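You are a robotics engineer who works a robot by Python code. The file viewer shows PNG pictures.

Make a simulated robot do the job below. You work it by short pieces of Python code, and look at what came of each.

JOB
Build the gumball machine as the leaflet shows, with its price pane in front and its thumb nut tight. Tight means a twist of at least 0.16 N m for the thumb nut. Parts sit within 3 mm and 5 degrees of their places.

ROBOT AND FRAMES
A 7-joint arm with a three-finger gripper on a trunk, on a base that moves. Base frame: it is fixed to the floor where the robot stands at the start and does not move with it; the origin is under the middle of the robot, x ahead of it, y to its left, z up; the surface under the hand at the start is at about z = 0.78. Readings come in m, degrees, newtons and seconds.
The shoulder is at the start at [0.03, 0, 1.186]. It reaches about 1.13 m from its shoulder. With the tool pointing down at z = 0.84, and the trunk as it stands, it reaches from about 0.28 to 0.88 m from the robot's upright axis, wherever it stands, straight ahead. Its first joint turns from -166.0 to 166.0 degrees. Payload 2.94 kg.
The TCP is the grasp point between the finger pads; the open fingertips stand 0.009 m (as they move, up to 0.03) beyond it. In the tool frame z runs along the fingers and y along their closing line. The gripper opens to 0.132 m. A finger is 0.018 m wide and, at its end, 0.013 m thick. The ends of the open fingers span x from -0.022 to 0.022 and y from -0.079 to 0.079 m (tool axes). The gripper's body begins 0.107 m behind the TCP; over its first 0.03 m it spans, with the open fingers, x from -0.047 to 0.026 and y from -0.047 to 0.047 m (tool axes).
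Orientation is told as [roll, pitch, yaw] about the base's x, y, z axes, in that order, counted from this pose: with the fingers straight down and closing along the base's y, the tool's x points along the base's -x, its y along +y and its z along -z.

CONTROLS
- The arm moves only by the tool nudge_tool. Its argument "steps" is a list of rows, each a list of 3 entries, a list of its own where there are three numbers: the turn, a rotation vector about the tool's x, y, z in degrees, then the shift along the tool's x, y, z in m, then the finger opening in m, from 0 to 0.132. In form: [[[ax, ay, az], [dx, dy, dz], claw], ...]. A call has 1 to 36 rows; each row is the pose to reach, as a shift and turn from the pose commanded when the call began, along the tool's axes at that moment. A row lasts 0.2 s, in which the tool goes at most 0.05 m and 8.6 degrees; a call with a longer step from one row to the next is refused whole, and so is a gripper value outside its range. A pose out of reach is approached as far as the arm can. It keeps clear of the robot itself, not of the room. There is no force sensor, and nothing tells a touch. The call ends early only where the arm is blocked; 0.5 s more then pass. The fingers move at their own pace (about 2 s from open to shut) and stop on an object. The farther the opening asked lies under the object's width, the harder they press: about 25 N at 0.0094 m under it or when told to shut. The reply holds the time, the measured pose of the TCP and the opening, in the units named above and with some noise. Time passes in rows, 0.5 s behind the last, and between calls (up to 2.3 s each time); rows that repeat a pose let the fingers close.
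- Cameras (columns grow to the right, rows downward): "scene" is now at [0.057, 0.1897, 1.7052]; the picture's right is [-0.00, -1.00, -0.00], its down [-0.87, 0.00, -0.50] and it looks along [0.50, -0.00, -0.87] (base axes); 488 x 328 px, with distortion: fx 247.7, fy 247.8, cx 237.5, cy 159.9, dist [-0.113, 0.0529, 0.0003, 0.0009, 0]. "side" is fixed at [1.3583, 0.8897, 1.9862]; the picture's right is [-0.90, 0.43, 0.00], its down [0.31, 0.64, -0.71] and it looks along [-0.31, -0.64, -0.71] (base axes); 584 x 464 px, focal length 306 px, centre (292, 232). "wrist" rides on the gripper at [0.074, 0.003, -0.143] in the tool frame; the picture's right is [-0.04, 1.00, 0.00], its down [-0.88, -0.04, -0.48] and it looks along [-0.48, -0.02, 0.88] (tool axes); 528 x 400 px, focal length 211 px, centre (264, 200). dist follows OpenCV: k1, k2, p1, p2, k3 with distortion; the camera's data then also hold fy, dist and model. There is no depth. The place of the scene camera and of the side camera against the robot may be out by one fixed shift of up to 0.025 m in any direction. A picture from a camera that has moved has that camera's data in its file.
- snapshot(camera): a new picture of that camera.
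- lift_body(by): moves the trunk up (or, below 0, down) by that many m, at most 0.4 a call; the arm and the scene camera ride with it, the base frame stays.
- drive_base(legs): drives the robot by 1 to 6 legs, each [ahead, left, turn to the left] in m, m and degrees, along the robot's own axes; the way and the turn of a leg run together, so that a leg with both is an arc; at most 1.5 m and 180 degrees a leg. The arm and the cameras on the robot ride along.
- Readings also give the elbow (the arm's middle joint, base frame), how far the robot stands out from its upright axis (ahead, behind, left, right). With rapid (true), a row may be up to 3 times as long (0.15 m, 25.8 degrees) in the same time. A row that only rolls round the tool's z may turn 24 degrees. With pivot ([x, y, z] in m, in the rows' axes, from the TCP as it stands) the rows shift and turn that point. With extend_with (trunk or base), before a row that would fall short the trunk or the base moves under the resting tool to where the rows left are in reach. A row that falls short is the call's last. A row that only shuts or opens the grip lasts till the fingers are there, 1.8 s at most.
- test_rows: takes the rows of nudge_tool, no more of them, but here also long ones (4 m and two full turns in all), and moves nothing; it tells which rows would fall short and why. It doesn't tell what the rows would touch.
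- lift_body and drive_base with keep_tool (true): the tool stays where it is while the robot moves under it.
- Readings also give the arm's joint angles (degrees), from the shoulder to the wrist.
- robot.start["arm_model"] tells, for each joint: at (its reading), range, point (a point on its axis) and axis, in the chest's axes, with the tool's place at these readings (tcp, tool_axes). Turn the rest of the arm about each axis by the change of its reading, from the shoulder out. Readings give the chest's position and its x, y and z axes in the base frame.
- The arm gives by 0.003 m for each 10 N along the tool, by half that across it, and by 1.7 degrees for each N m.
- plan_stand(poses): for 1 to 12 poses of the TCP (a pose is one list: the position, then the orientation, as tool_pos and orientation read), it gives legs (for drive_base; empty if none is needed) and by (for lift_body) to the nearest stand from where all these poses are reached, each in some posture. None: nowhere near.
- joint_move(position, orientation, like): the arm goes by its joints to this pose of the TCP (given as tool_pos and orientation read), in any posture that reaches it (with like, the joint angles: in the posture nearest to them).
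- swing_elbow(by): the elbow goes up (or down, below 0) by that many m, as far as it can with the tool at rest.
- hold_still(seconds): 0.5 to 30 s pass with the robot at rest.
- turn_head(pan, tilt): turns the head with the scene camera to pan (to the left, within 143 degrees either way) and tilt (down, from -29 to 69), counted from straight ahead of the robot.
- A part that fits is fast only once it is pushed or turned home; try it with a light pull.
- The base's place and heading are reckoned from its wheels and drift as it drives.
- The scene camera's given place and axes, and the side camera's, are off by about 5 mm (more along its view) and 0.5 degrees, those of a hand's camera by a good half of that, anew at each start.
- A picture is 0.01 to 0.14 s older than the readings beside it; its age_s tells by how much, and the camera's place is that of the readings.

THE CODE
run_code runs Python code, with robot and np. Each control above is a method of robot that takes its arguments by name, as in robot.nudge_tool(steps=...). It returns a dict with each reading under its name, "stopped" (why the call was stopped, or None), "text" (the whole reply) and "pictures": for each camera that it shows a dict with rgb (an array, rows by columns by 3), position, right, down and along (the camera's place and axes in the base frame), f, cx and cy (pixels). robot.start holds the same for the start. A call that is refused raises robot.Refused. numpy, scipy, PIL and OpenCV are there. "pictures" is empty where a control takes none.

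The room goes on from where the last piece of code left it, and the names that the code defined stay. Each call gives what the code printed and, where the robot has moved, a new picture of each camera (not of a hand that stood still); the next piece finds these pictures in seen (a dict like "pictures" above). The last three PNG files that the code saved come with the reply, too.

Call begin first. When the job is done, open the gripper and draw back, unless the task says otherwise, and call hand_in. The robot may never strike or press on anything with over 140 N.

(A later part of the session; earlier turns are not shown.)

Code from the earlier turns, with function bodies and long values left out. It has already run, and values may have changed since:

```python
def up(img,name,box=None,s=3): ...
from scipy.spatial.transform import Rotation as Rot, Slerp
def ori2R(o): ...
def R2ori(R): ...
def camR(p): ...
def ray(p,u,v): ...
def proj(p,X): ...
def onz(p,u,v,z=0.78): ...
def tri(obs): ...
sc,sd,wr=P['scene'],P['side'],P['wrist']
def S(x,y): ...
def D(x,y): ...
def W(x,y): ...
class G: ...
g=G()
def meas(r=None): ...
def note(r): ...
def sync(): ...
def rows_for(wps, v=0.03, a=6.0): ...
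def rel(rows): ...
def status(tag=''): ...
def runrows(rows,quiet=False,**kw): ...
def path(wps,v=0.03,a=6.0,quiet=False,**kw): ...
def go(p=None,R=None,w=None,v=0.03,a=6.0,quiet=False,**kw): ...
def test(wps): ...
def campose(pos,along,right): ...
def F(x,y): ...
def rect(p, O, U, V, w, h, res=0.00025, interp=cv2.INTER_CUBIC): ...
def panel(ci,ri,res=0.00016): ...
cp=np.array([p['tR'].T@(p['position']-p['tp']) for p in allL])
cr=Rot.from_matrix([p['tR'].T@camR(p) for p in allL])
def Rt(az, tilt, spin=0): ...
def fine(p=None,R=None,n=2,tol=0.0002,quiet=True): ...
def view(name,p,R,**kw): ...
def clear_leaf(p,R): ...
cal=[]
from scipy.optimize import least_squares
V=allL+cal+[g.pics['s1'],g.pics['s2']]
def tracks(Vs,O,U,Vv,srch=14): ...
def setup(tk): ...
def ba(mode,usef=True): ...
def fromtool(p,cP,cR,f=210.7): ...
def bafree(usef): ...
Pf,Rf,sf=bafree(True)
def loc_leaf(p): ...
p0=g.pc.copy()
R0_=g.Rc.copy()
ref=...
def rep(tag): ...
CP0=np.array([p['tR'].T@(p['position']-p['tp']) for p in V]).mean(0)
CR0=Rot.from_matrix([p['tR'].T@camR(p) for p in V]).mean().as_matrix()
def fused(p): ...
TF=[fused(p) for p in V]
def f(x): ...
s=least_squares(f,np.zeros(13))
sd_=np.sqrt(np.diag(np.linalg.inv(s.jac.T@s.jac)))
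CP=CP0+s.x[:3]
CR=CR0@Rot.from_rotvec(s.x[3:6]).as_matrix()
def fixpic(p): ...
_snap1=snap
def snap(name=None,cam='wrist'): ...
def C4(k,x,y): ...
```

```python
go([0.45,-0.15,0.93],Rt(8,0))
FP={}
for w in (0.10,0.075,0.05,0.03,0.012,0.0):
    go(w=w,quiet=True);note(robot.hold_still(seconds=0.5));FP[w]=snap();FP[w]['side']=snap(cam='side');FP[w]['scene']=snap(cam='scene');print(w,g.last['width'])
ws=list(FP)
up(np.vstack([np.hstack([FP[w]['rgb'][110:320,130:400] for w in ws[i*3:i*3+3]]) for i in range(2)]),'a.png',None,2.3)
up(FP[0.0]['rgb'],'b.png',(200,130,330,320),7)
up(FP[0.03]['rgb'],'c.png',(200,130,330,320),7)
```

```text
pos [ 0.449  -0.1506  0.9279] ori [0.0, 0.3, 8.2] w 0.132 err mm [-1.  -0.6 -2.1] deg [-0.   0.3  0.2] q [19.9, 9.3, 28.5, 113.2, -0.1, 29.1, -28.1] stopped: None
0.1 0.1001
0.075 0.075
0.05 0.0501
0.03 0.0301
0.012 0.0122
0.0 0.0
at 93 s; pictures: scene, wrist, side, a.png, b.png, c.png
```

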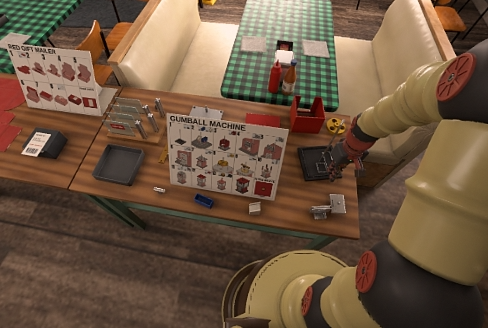

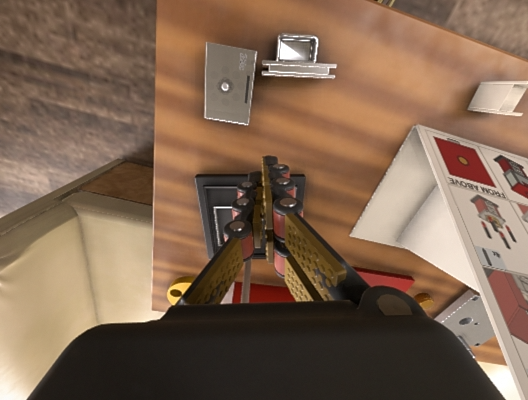

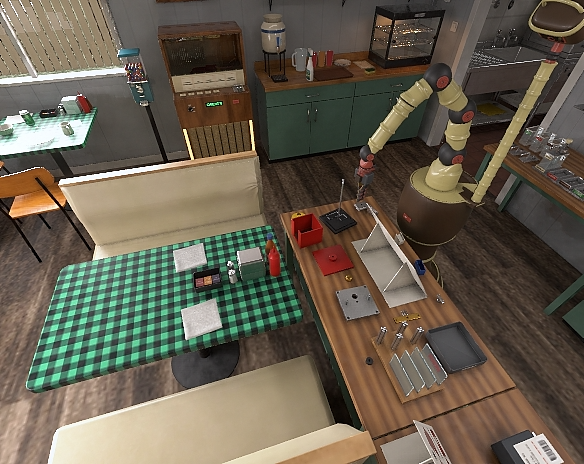

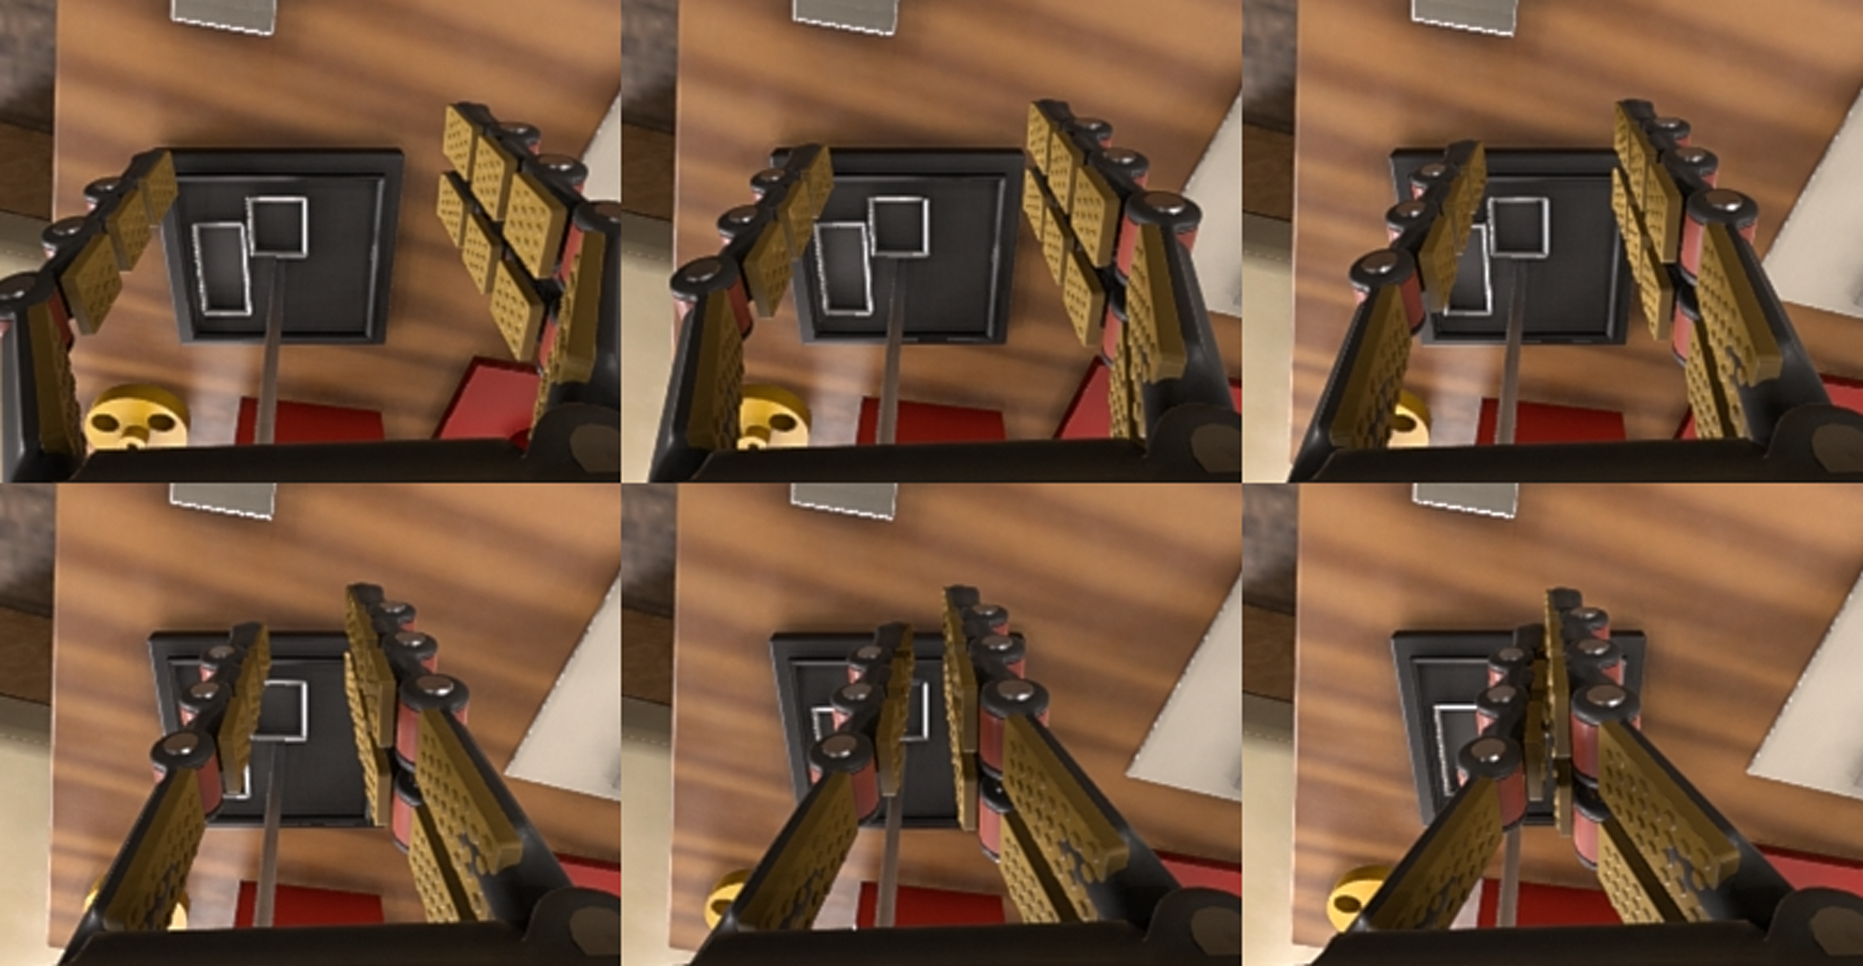

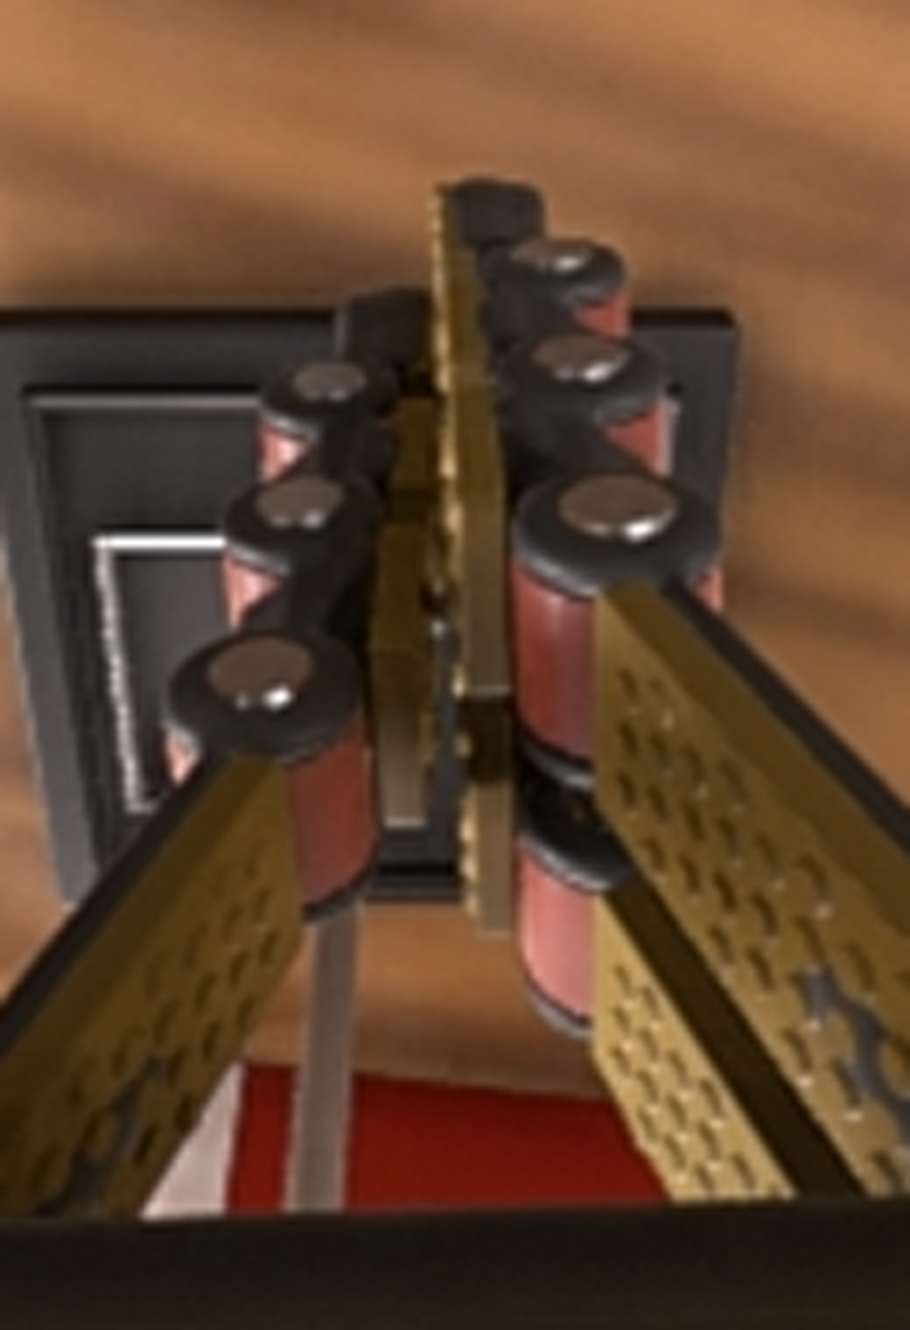

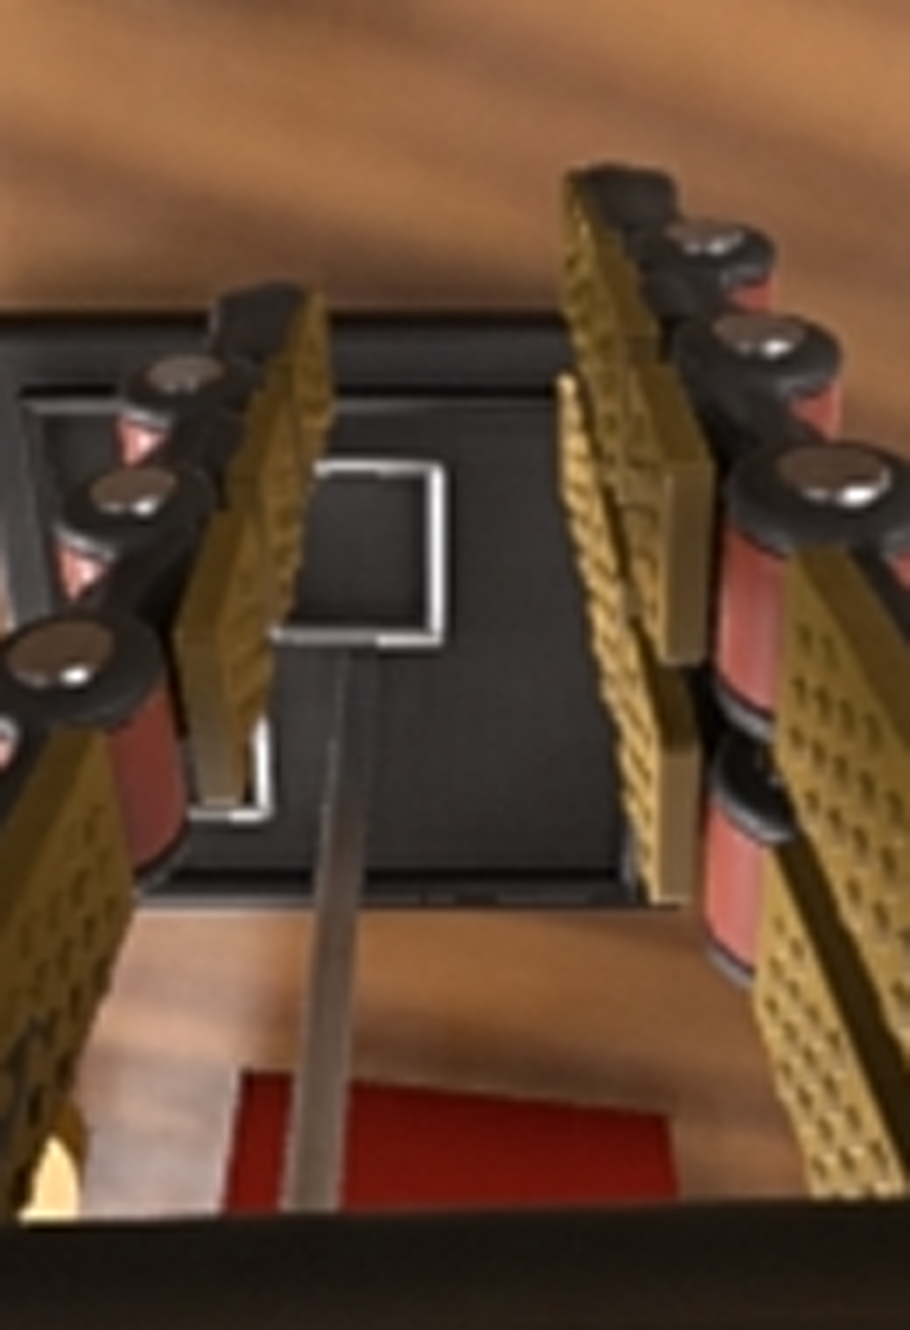

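```python
TC=dict(position=CP,right=CR[:,0],down=CR[:,1],along=CR[:,2],f=210.8,cx=264.,cy=200.)
def onplane(p,u,v,X0,n):
    o,d=ray(p,u,v);n=np.array(n,float);return o+d*((np.array(X0)-o)@n)/(d@n)
for n_,(x,y),sg in [('th near',(463,735),-1),('th far',(480,800),-1),('f1 near',(1146,642),1),('f1 far',(1135,715),1),('f2 near',(1125,765),1),('f2 far',(1117,830),1),('th base near',(213,1010),-1),('th base far',(268,1095),-1)]:
    print(n_,onplane(TC,64+x/4,y/4,[0,sg*0.066,0],[0,1,0])*1000)
for w,(fx,fy),(tx,ty),(ox,oy) in [(0.1,(447,106),(173,152),(0,0)),(0.075,(1030,102),(830,146),(621,0)),(0.05,(1616,102),(1484,143),(1242,0)),(0.03,(347,586),(267,625),(0,483)),(0.012,(945,588),(913,626),(621,483))]:
    a=(130+(fx-ox)/2.3,110+(fy-oy)/2.3);b=(130+(tx-ox)/2.3,110+(ty-oy)/2.3)
    print(w,onplane(TC,*a,[0.0205,0,0],[1,0,0])*1000,onplane(TC,*b,[0.0085,0,0],[1,0,0])*1000)
for (x,y,X) in [(435,188,0.0205),(565,175,0.0205),(325,292,0.0085)]:
    print(onplane(TC,200+x/7,130+y/7,[X,0,0],[1,0,0])*1000)
```

```text
th near [  7.814  -66.       7.0812]
th far [ -6.8991 -66.       7.169 ]
f1 near [20.9969 66.      6.6775]
f1 far [ 6.3522 66.      6.481 ]
f2 near [-5.0334 66.      7.5506]
f2 far [-19.6891  66.       6.4761]
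th base near [  9.5634 -66.     -72.8442]
th base far [ -5.8561 -66.     -71.2134]
0.1 [20.5    50.4029 21.7882] [  8.5    -48.6228  19.4553]
0.075 [20.5    38.2616 28.5523] [  8.5    -36.2216  23.971 ]
0.05 [20.5    25.7081 30.4855] [  8.5    -24.071   25.6241]
0.03 [20.5    15.7425 30.7353] [  8.5    -14.6589  25.55  ]
0.012 [20.5     7.1735 29.5043] [ 8.5    -5.2144 23.4072]
[20.5    -0.2256 27.1782]
[20.5    15.5674 30.1255]
[  8.5    -14.3655  25.5746]
at 93 s; pictures: none, as the robot has not moved
```

```python
CP=CP+np.array([-0.0004,-0.0004,0]);TC['position']=CP
def tip(w): return 0.030-(0.061-np.sqrt(0.061**2-(w/2-0.02)**2))
go([0.45,-0.15,1.14],Rt(0,0),0.132,v=0.04)
test([([0.75,-0.27,1.14],None),([0.76,-0.3,0.95],None),([0.80,-0.15,0.98],None),([0.76,0.08,0.93],None),([0.76,0.33,0.9],None)])
go([0.75,-0.27,1.14],v=0.04)
view('f0',[0.77,-0.3,0.95],Rt(0,0))
view('f1',[0.81,-0.15,0.98],Rt(0,0))
view('f2',[0.77,0.0,0.98],Rt(0,0))
status()
for n,k in zip('abc',('f0','f1','f2')): up(g.pics[k]['rgb'],n+'.png',(64,0,464,300),4)
```

```text
pos [ 0.4518 -0.1544  1.1378] ori [-0.1, 0.2, 0.2] w 0.1197 err mm [ 1.8 -4.4 -2.2] deg [-0.1  0.2  0.2] q [20.2, -3.3, 16.0, 110.4, 0.0, 56.7, -20.4] stopped: None
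every row is in reach
 pos [ 0.7489 -0.274   1.1361] ori [-0.1, 0.1, 0.2] w 0.1317 err mm [-1.1 -4.  -3.9] deg [-0.1  0.1  0.2] q [20.9, 44.1, 3.3, 53.8, 0.0, 78.5, -21.1] stopped: None
 pos [ 0.7695 -0.      0.9811] ori [-0.2, 0.1, 0.2] w 0.1317 err mm [-0.5 -0.   1.1] deg [-0.2  0.1  0.2] q [0.1, 41.3, 14.2, 64.9, -0.1, 59.2, -0.2] stopped: None
at 107 s; pictures: scene, wrist, side, a.png, b.png, c.png
```

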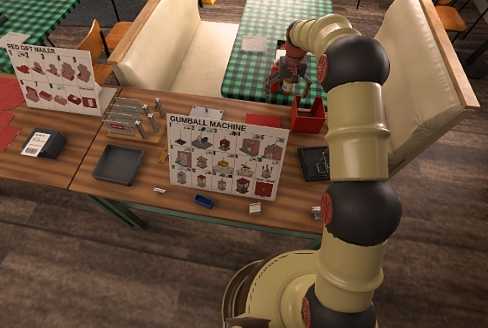

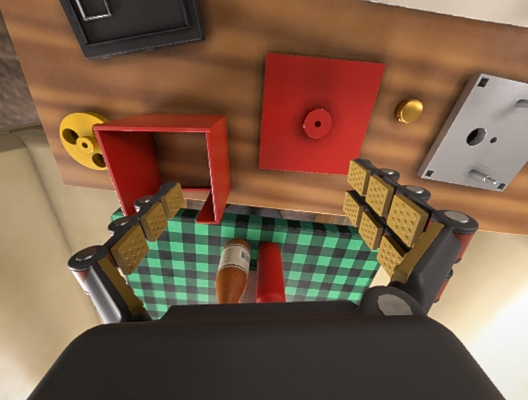

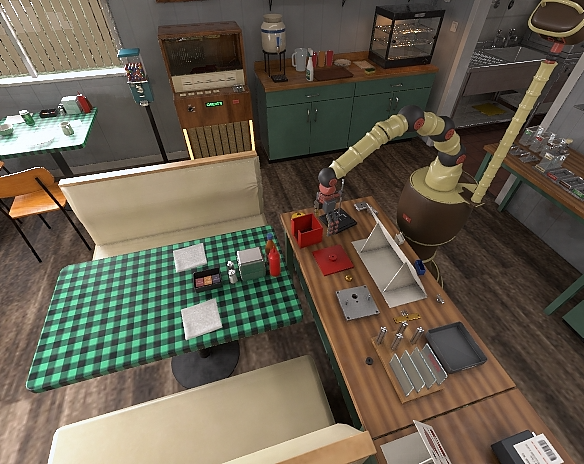

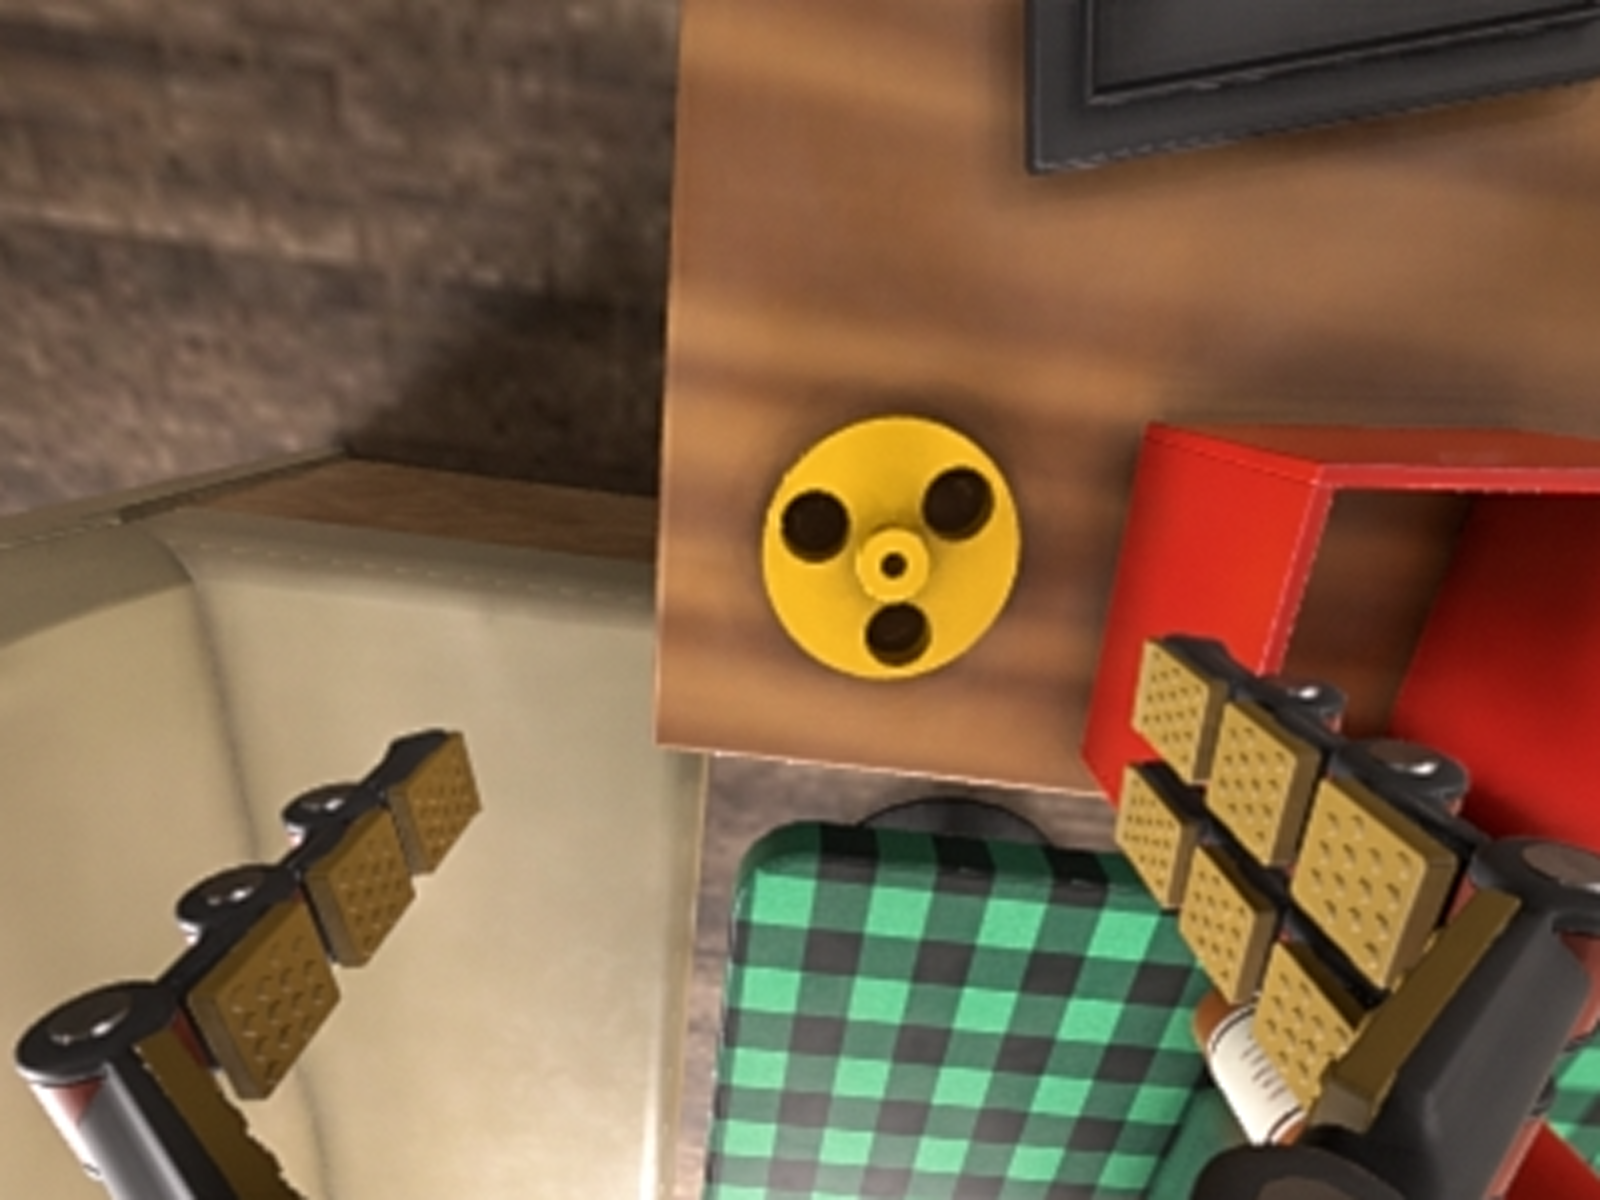

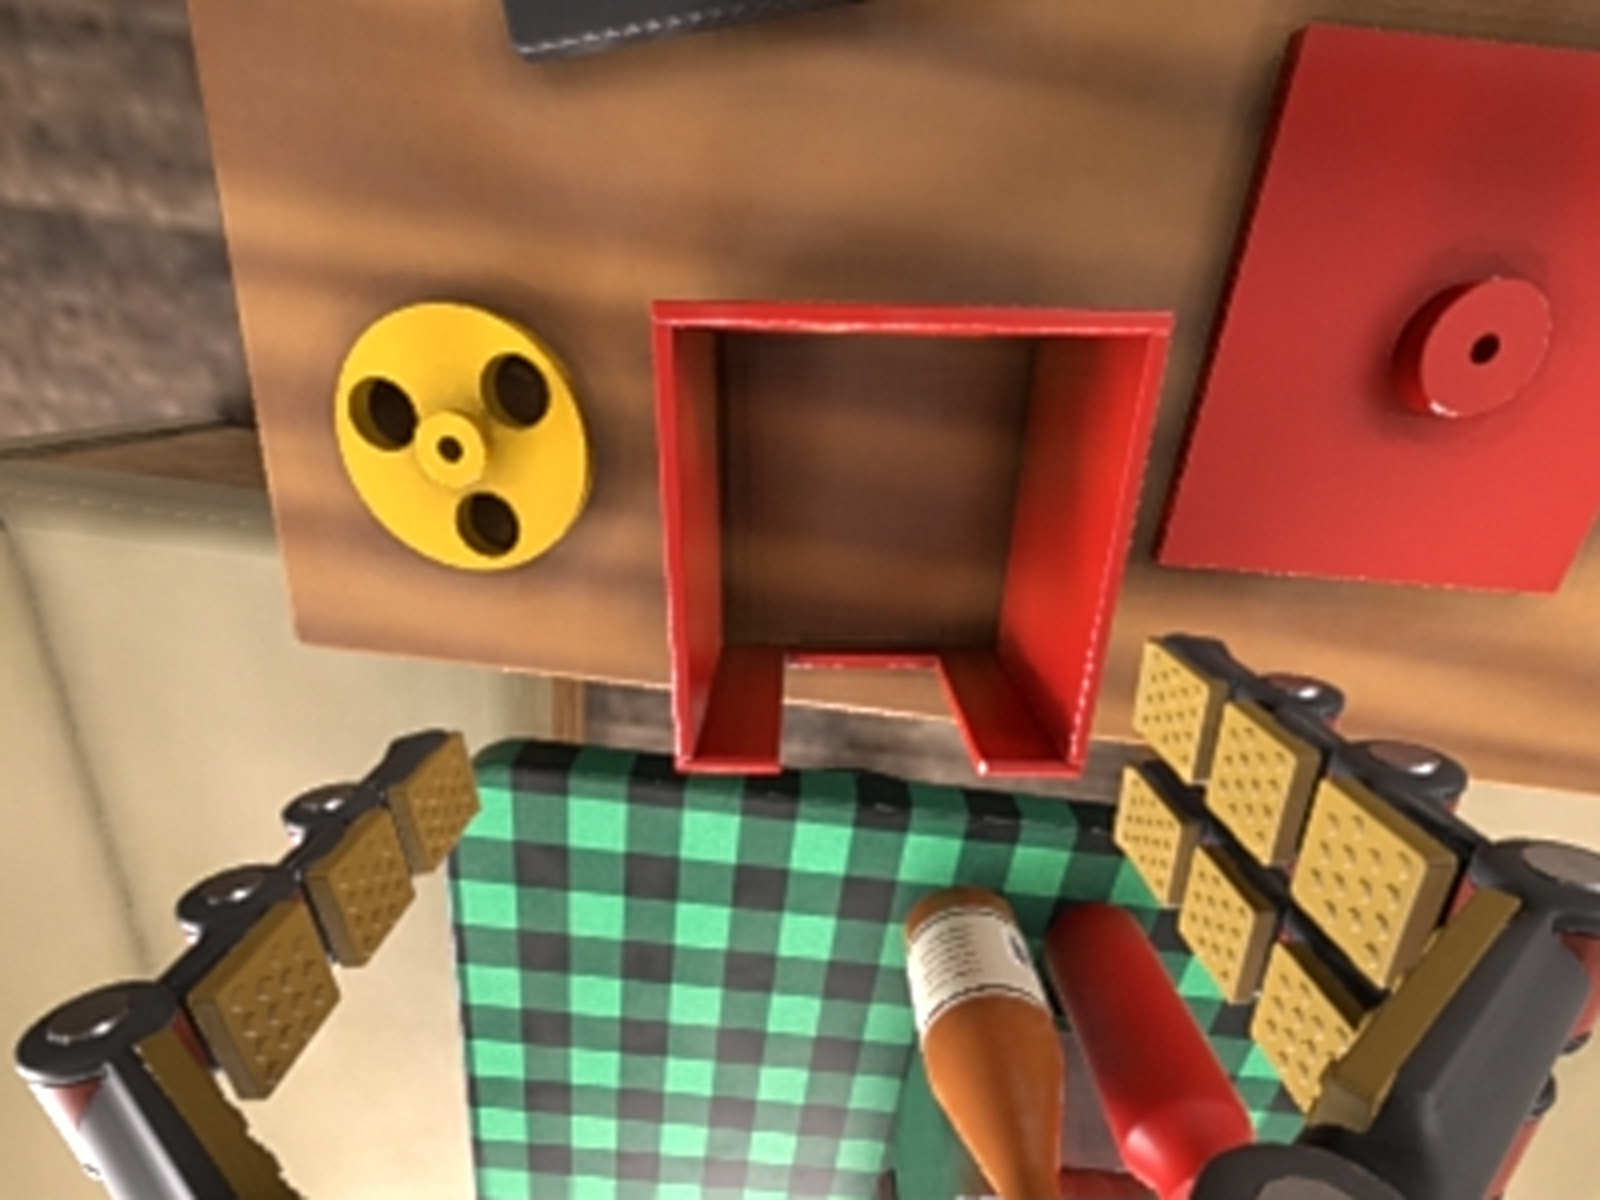

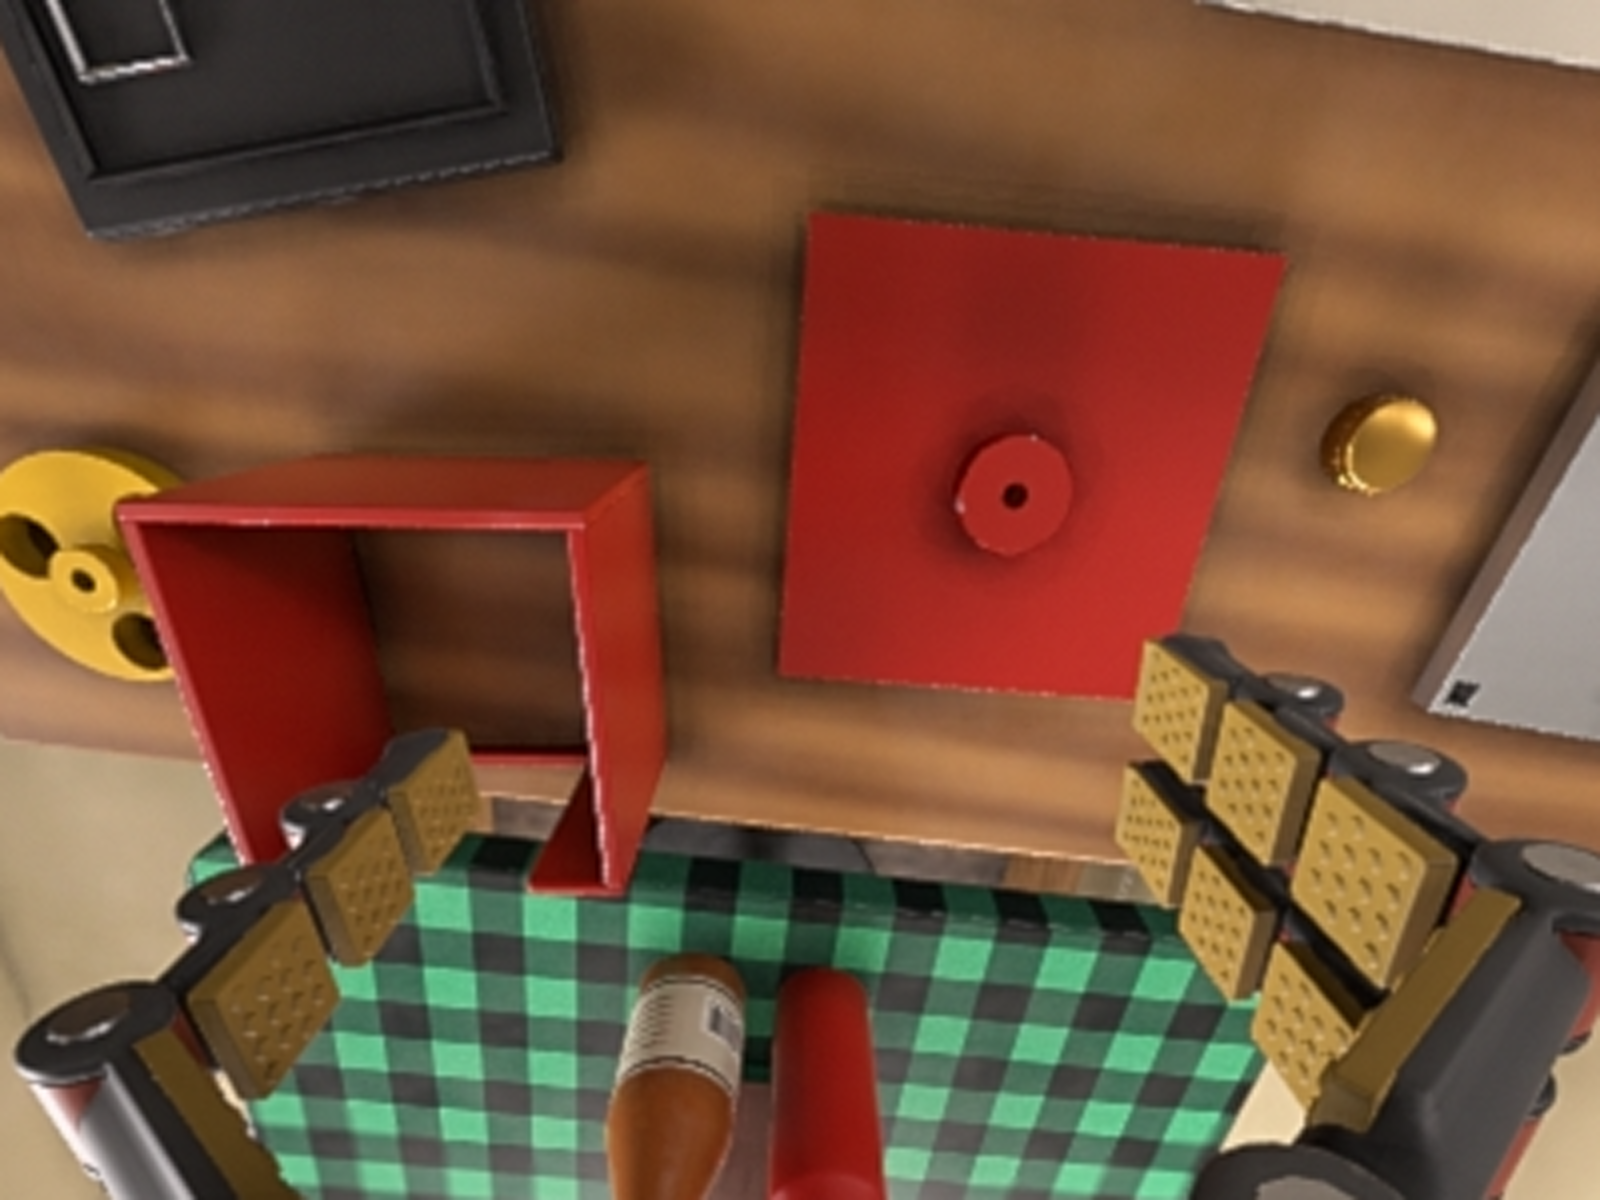

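```python
view('f3',[0.76,0.2,0.93],Rt(0,0))
view('f4',[0.76,0.34,0.92],Rt(20,0))
view('f5',[0.70,0.52,0.96],Rt(35,10))
status()
for n,k in zip('abc',('f3','f4','f5')): up(g.pics[k]['rgb'],n+'.png',(64,0,464,300),4)
```

```text
pos [0.7014 0.5181 0.959 ] ori [0.2, -9.8, 34.9] w 0.1317 err mm [ 1.4 -1.9 -1. ] deg [ 0.   0.3 -0.1] q [-37.7, 53.7, 10.7, 49.6, -0.3, 55.8, 2.9] stopped: None
at 114 s; pictures: scene, wrist, side, a.png, b.png, c.png
```

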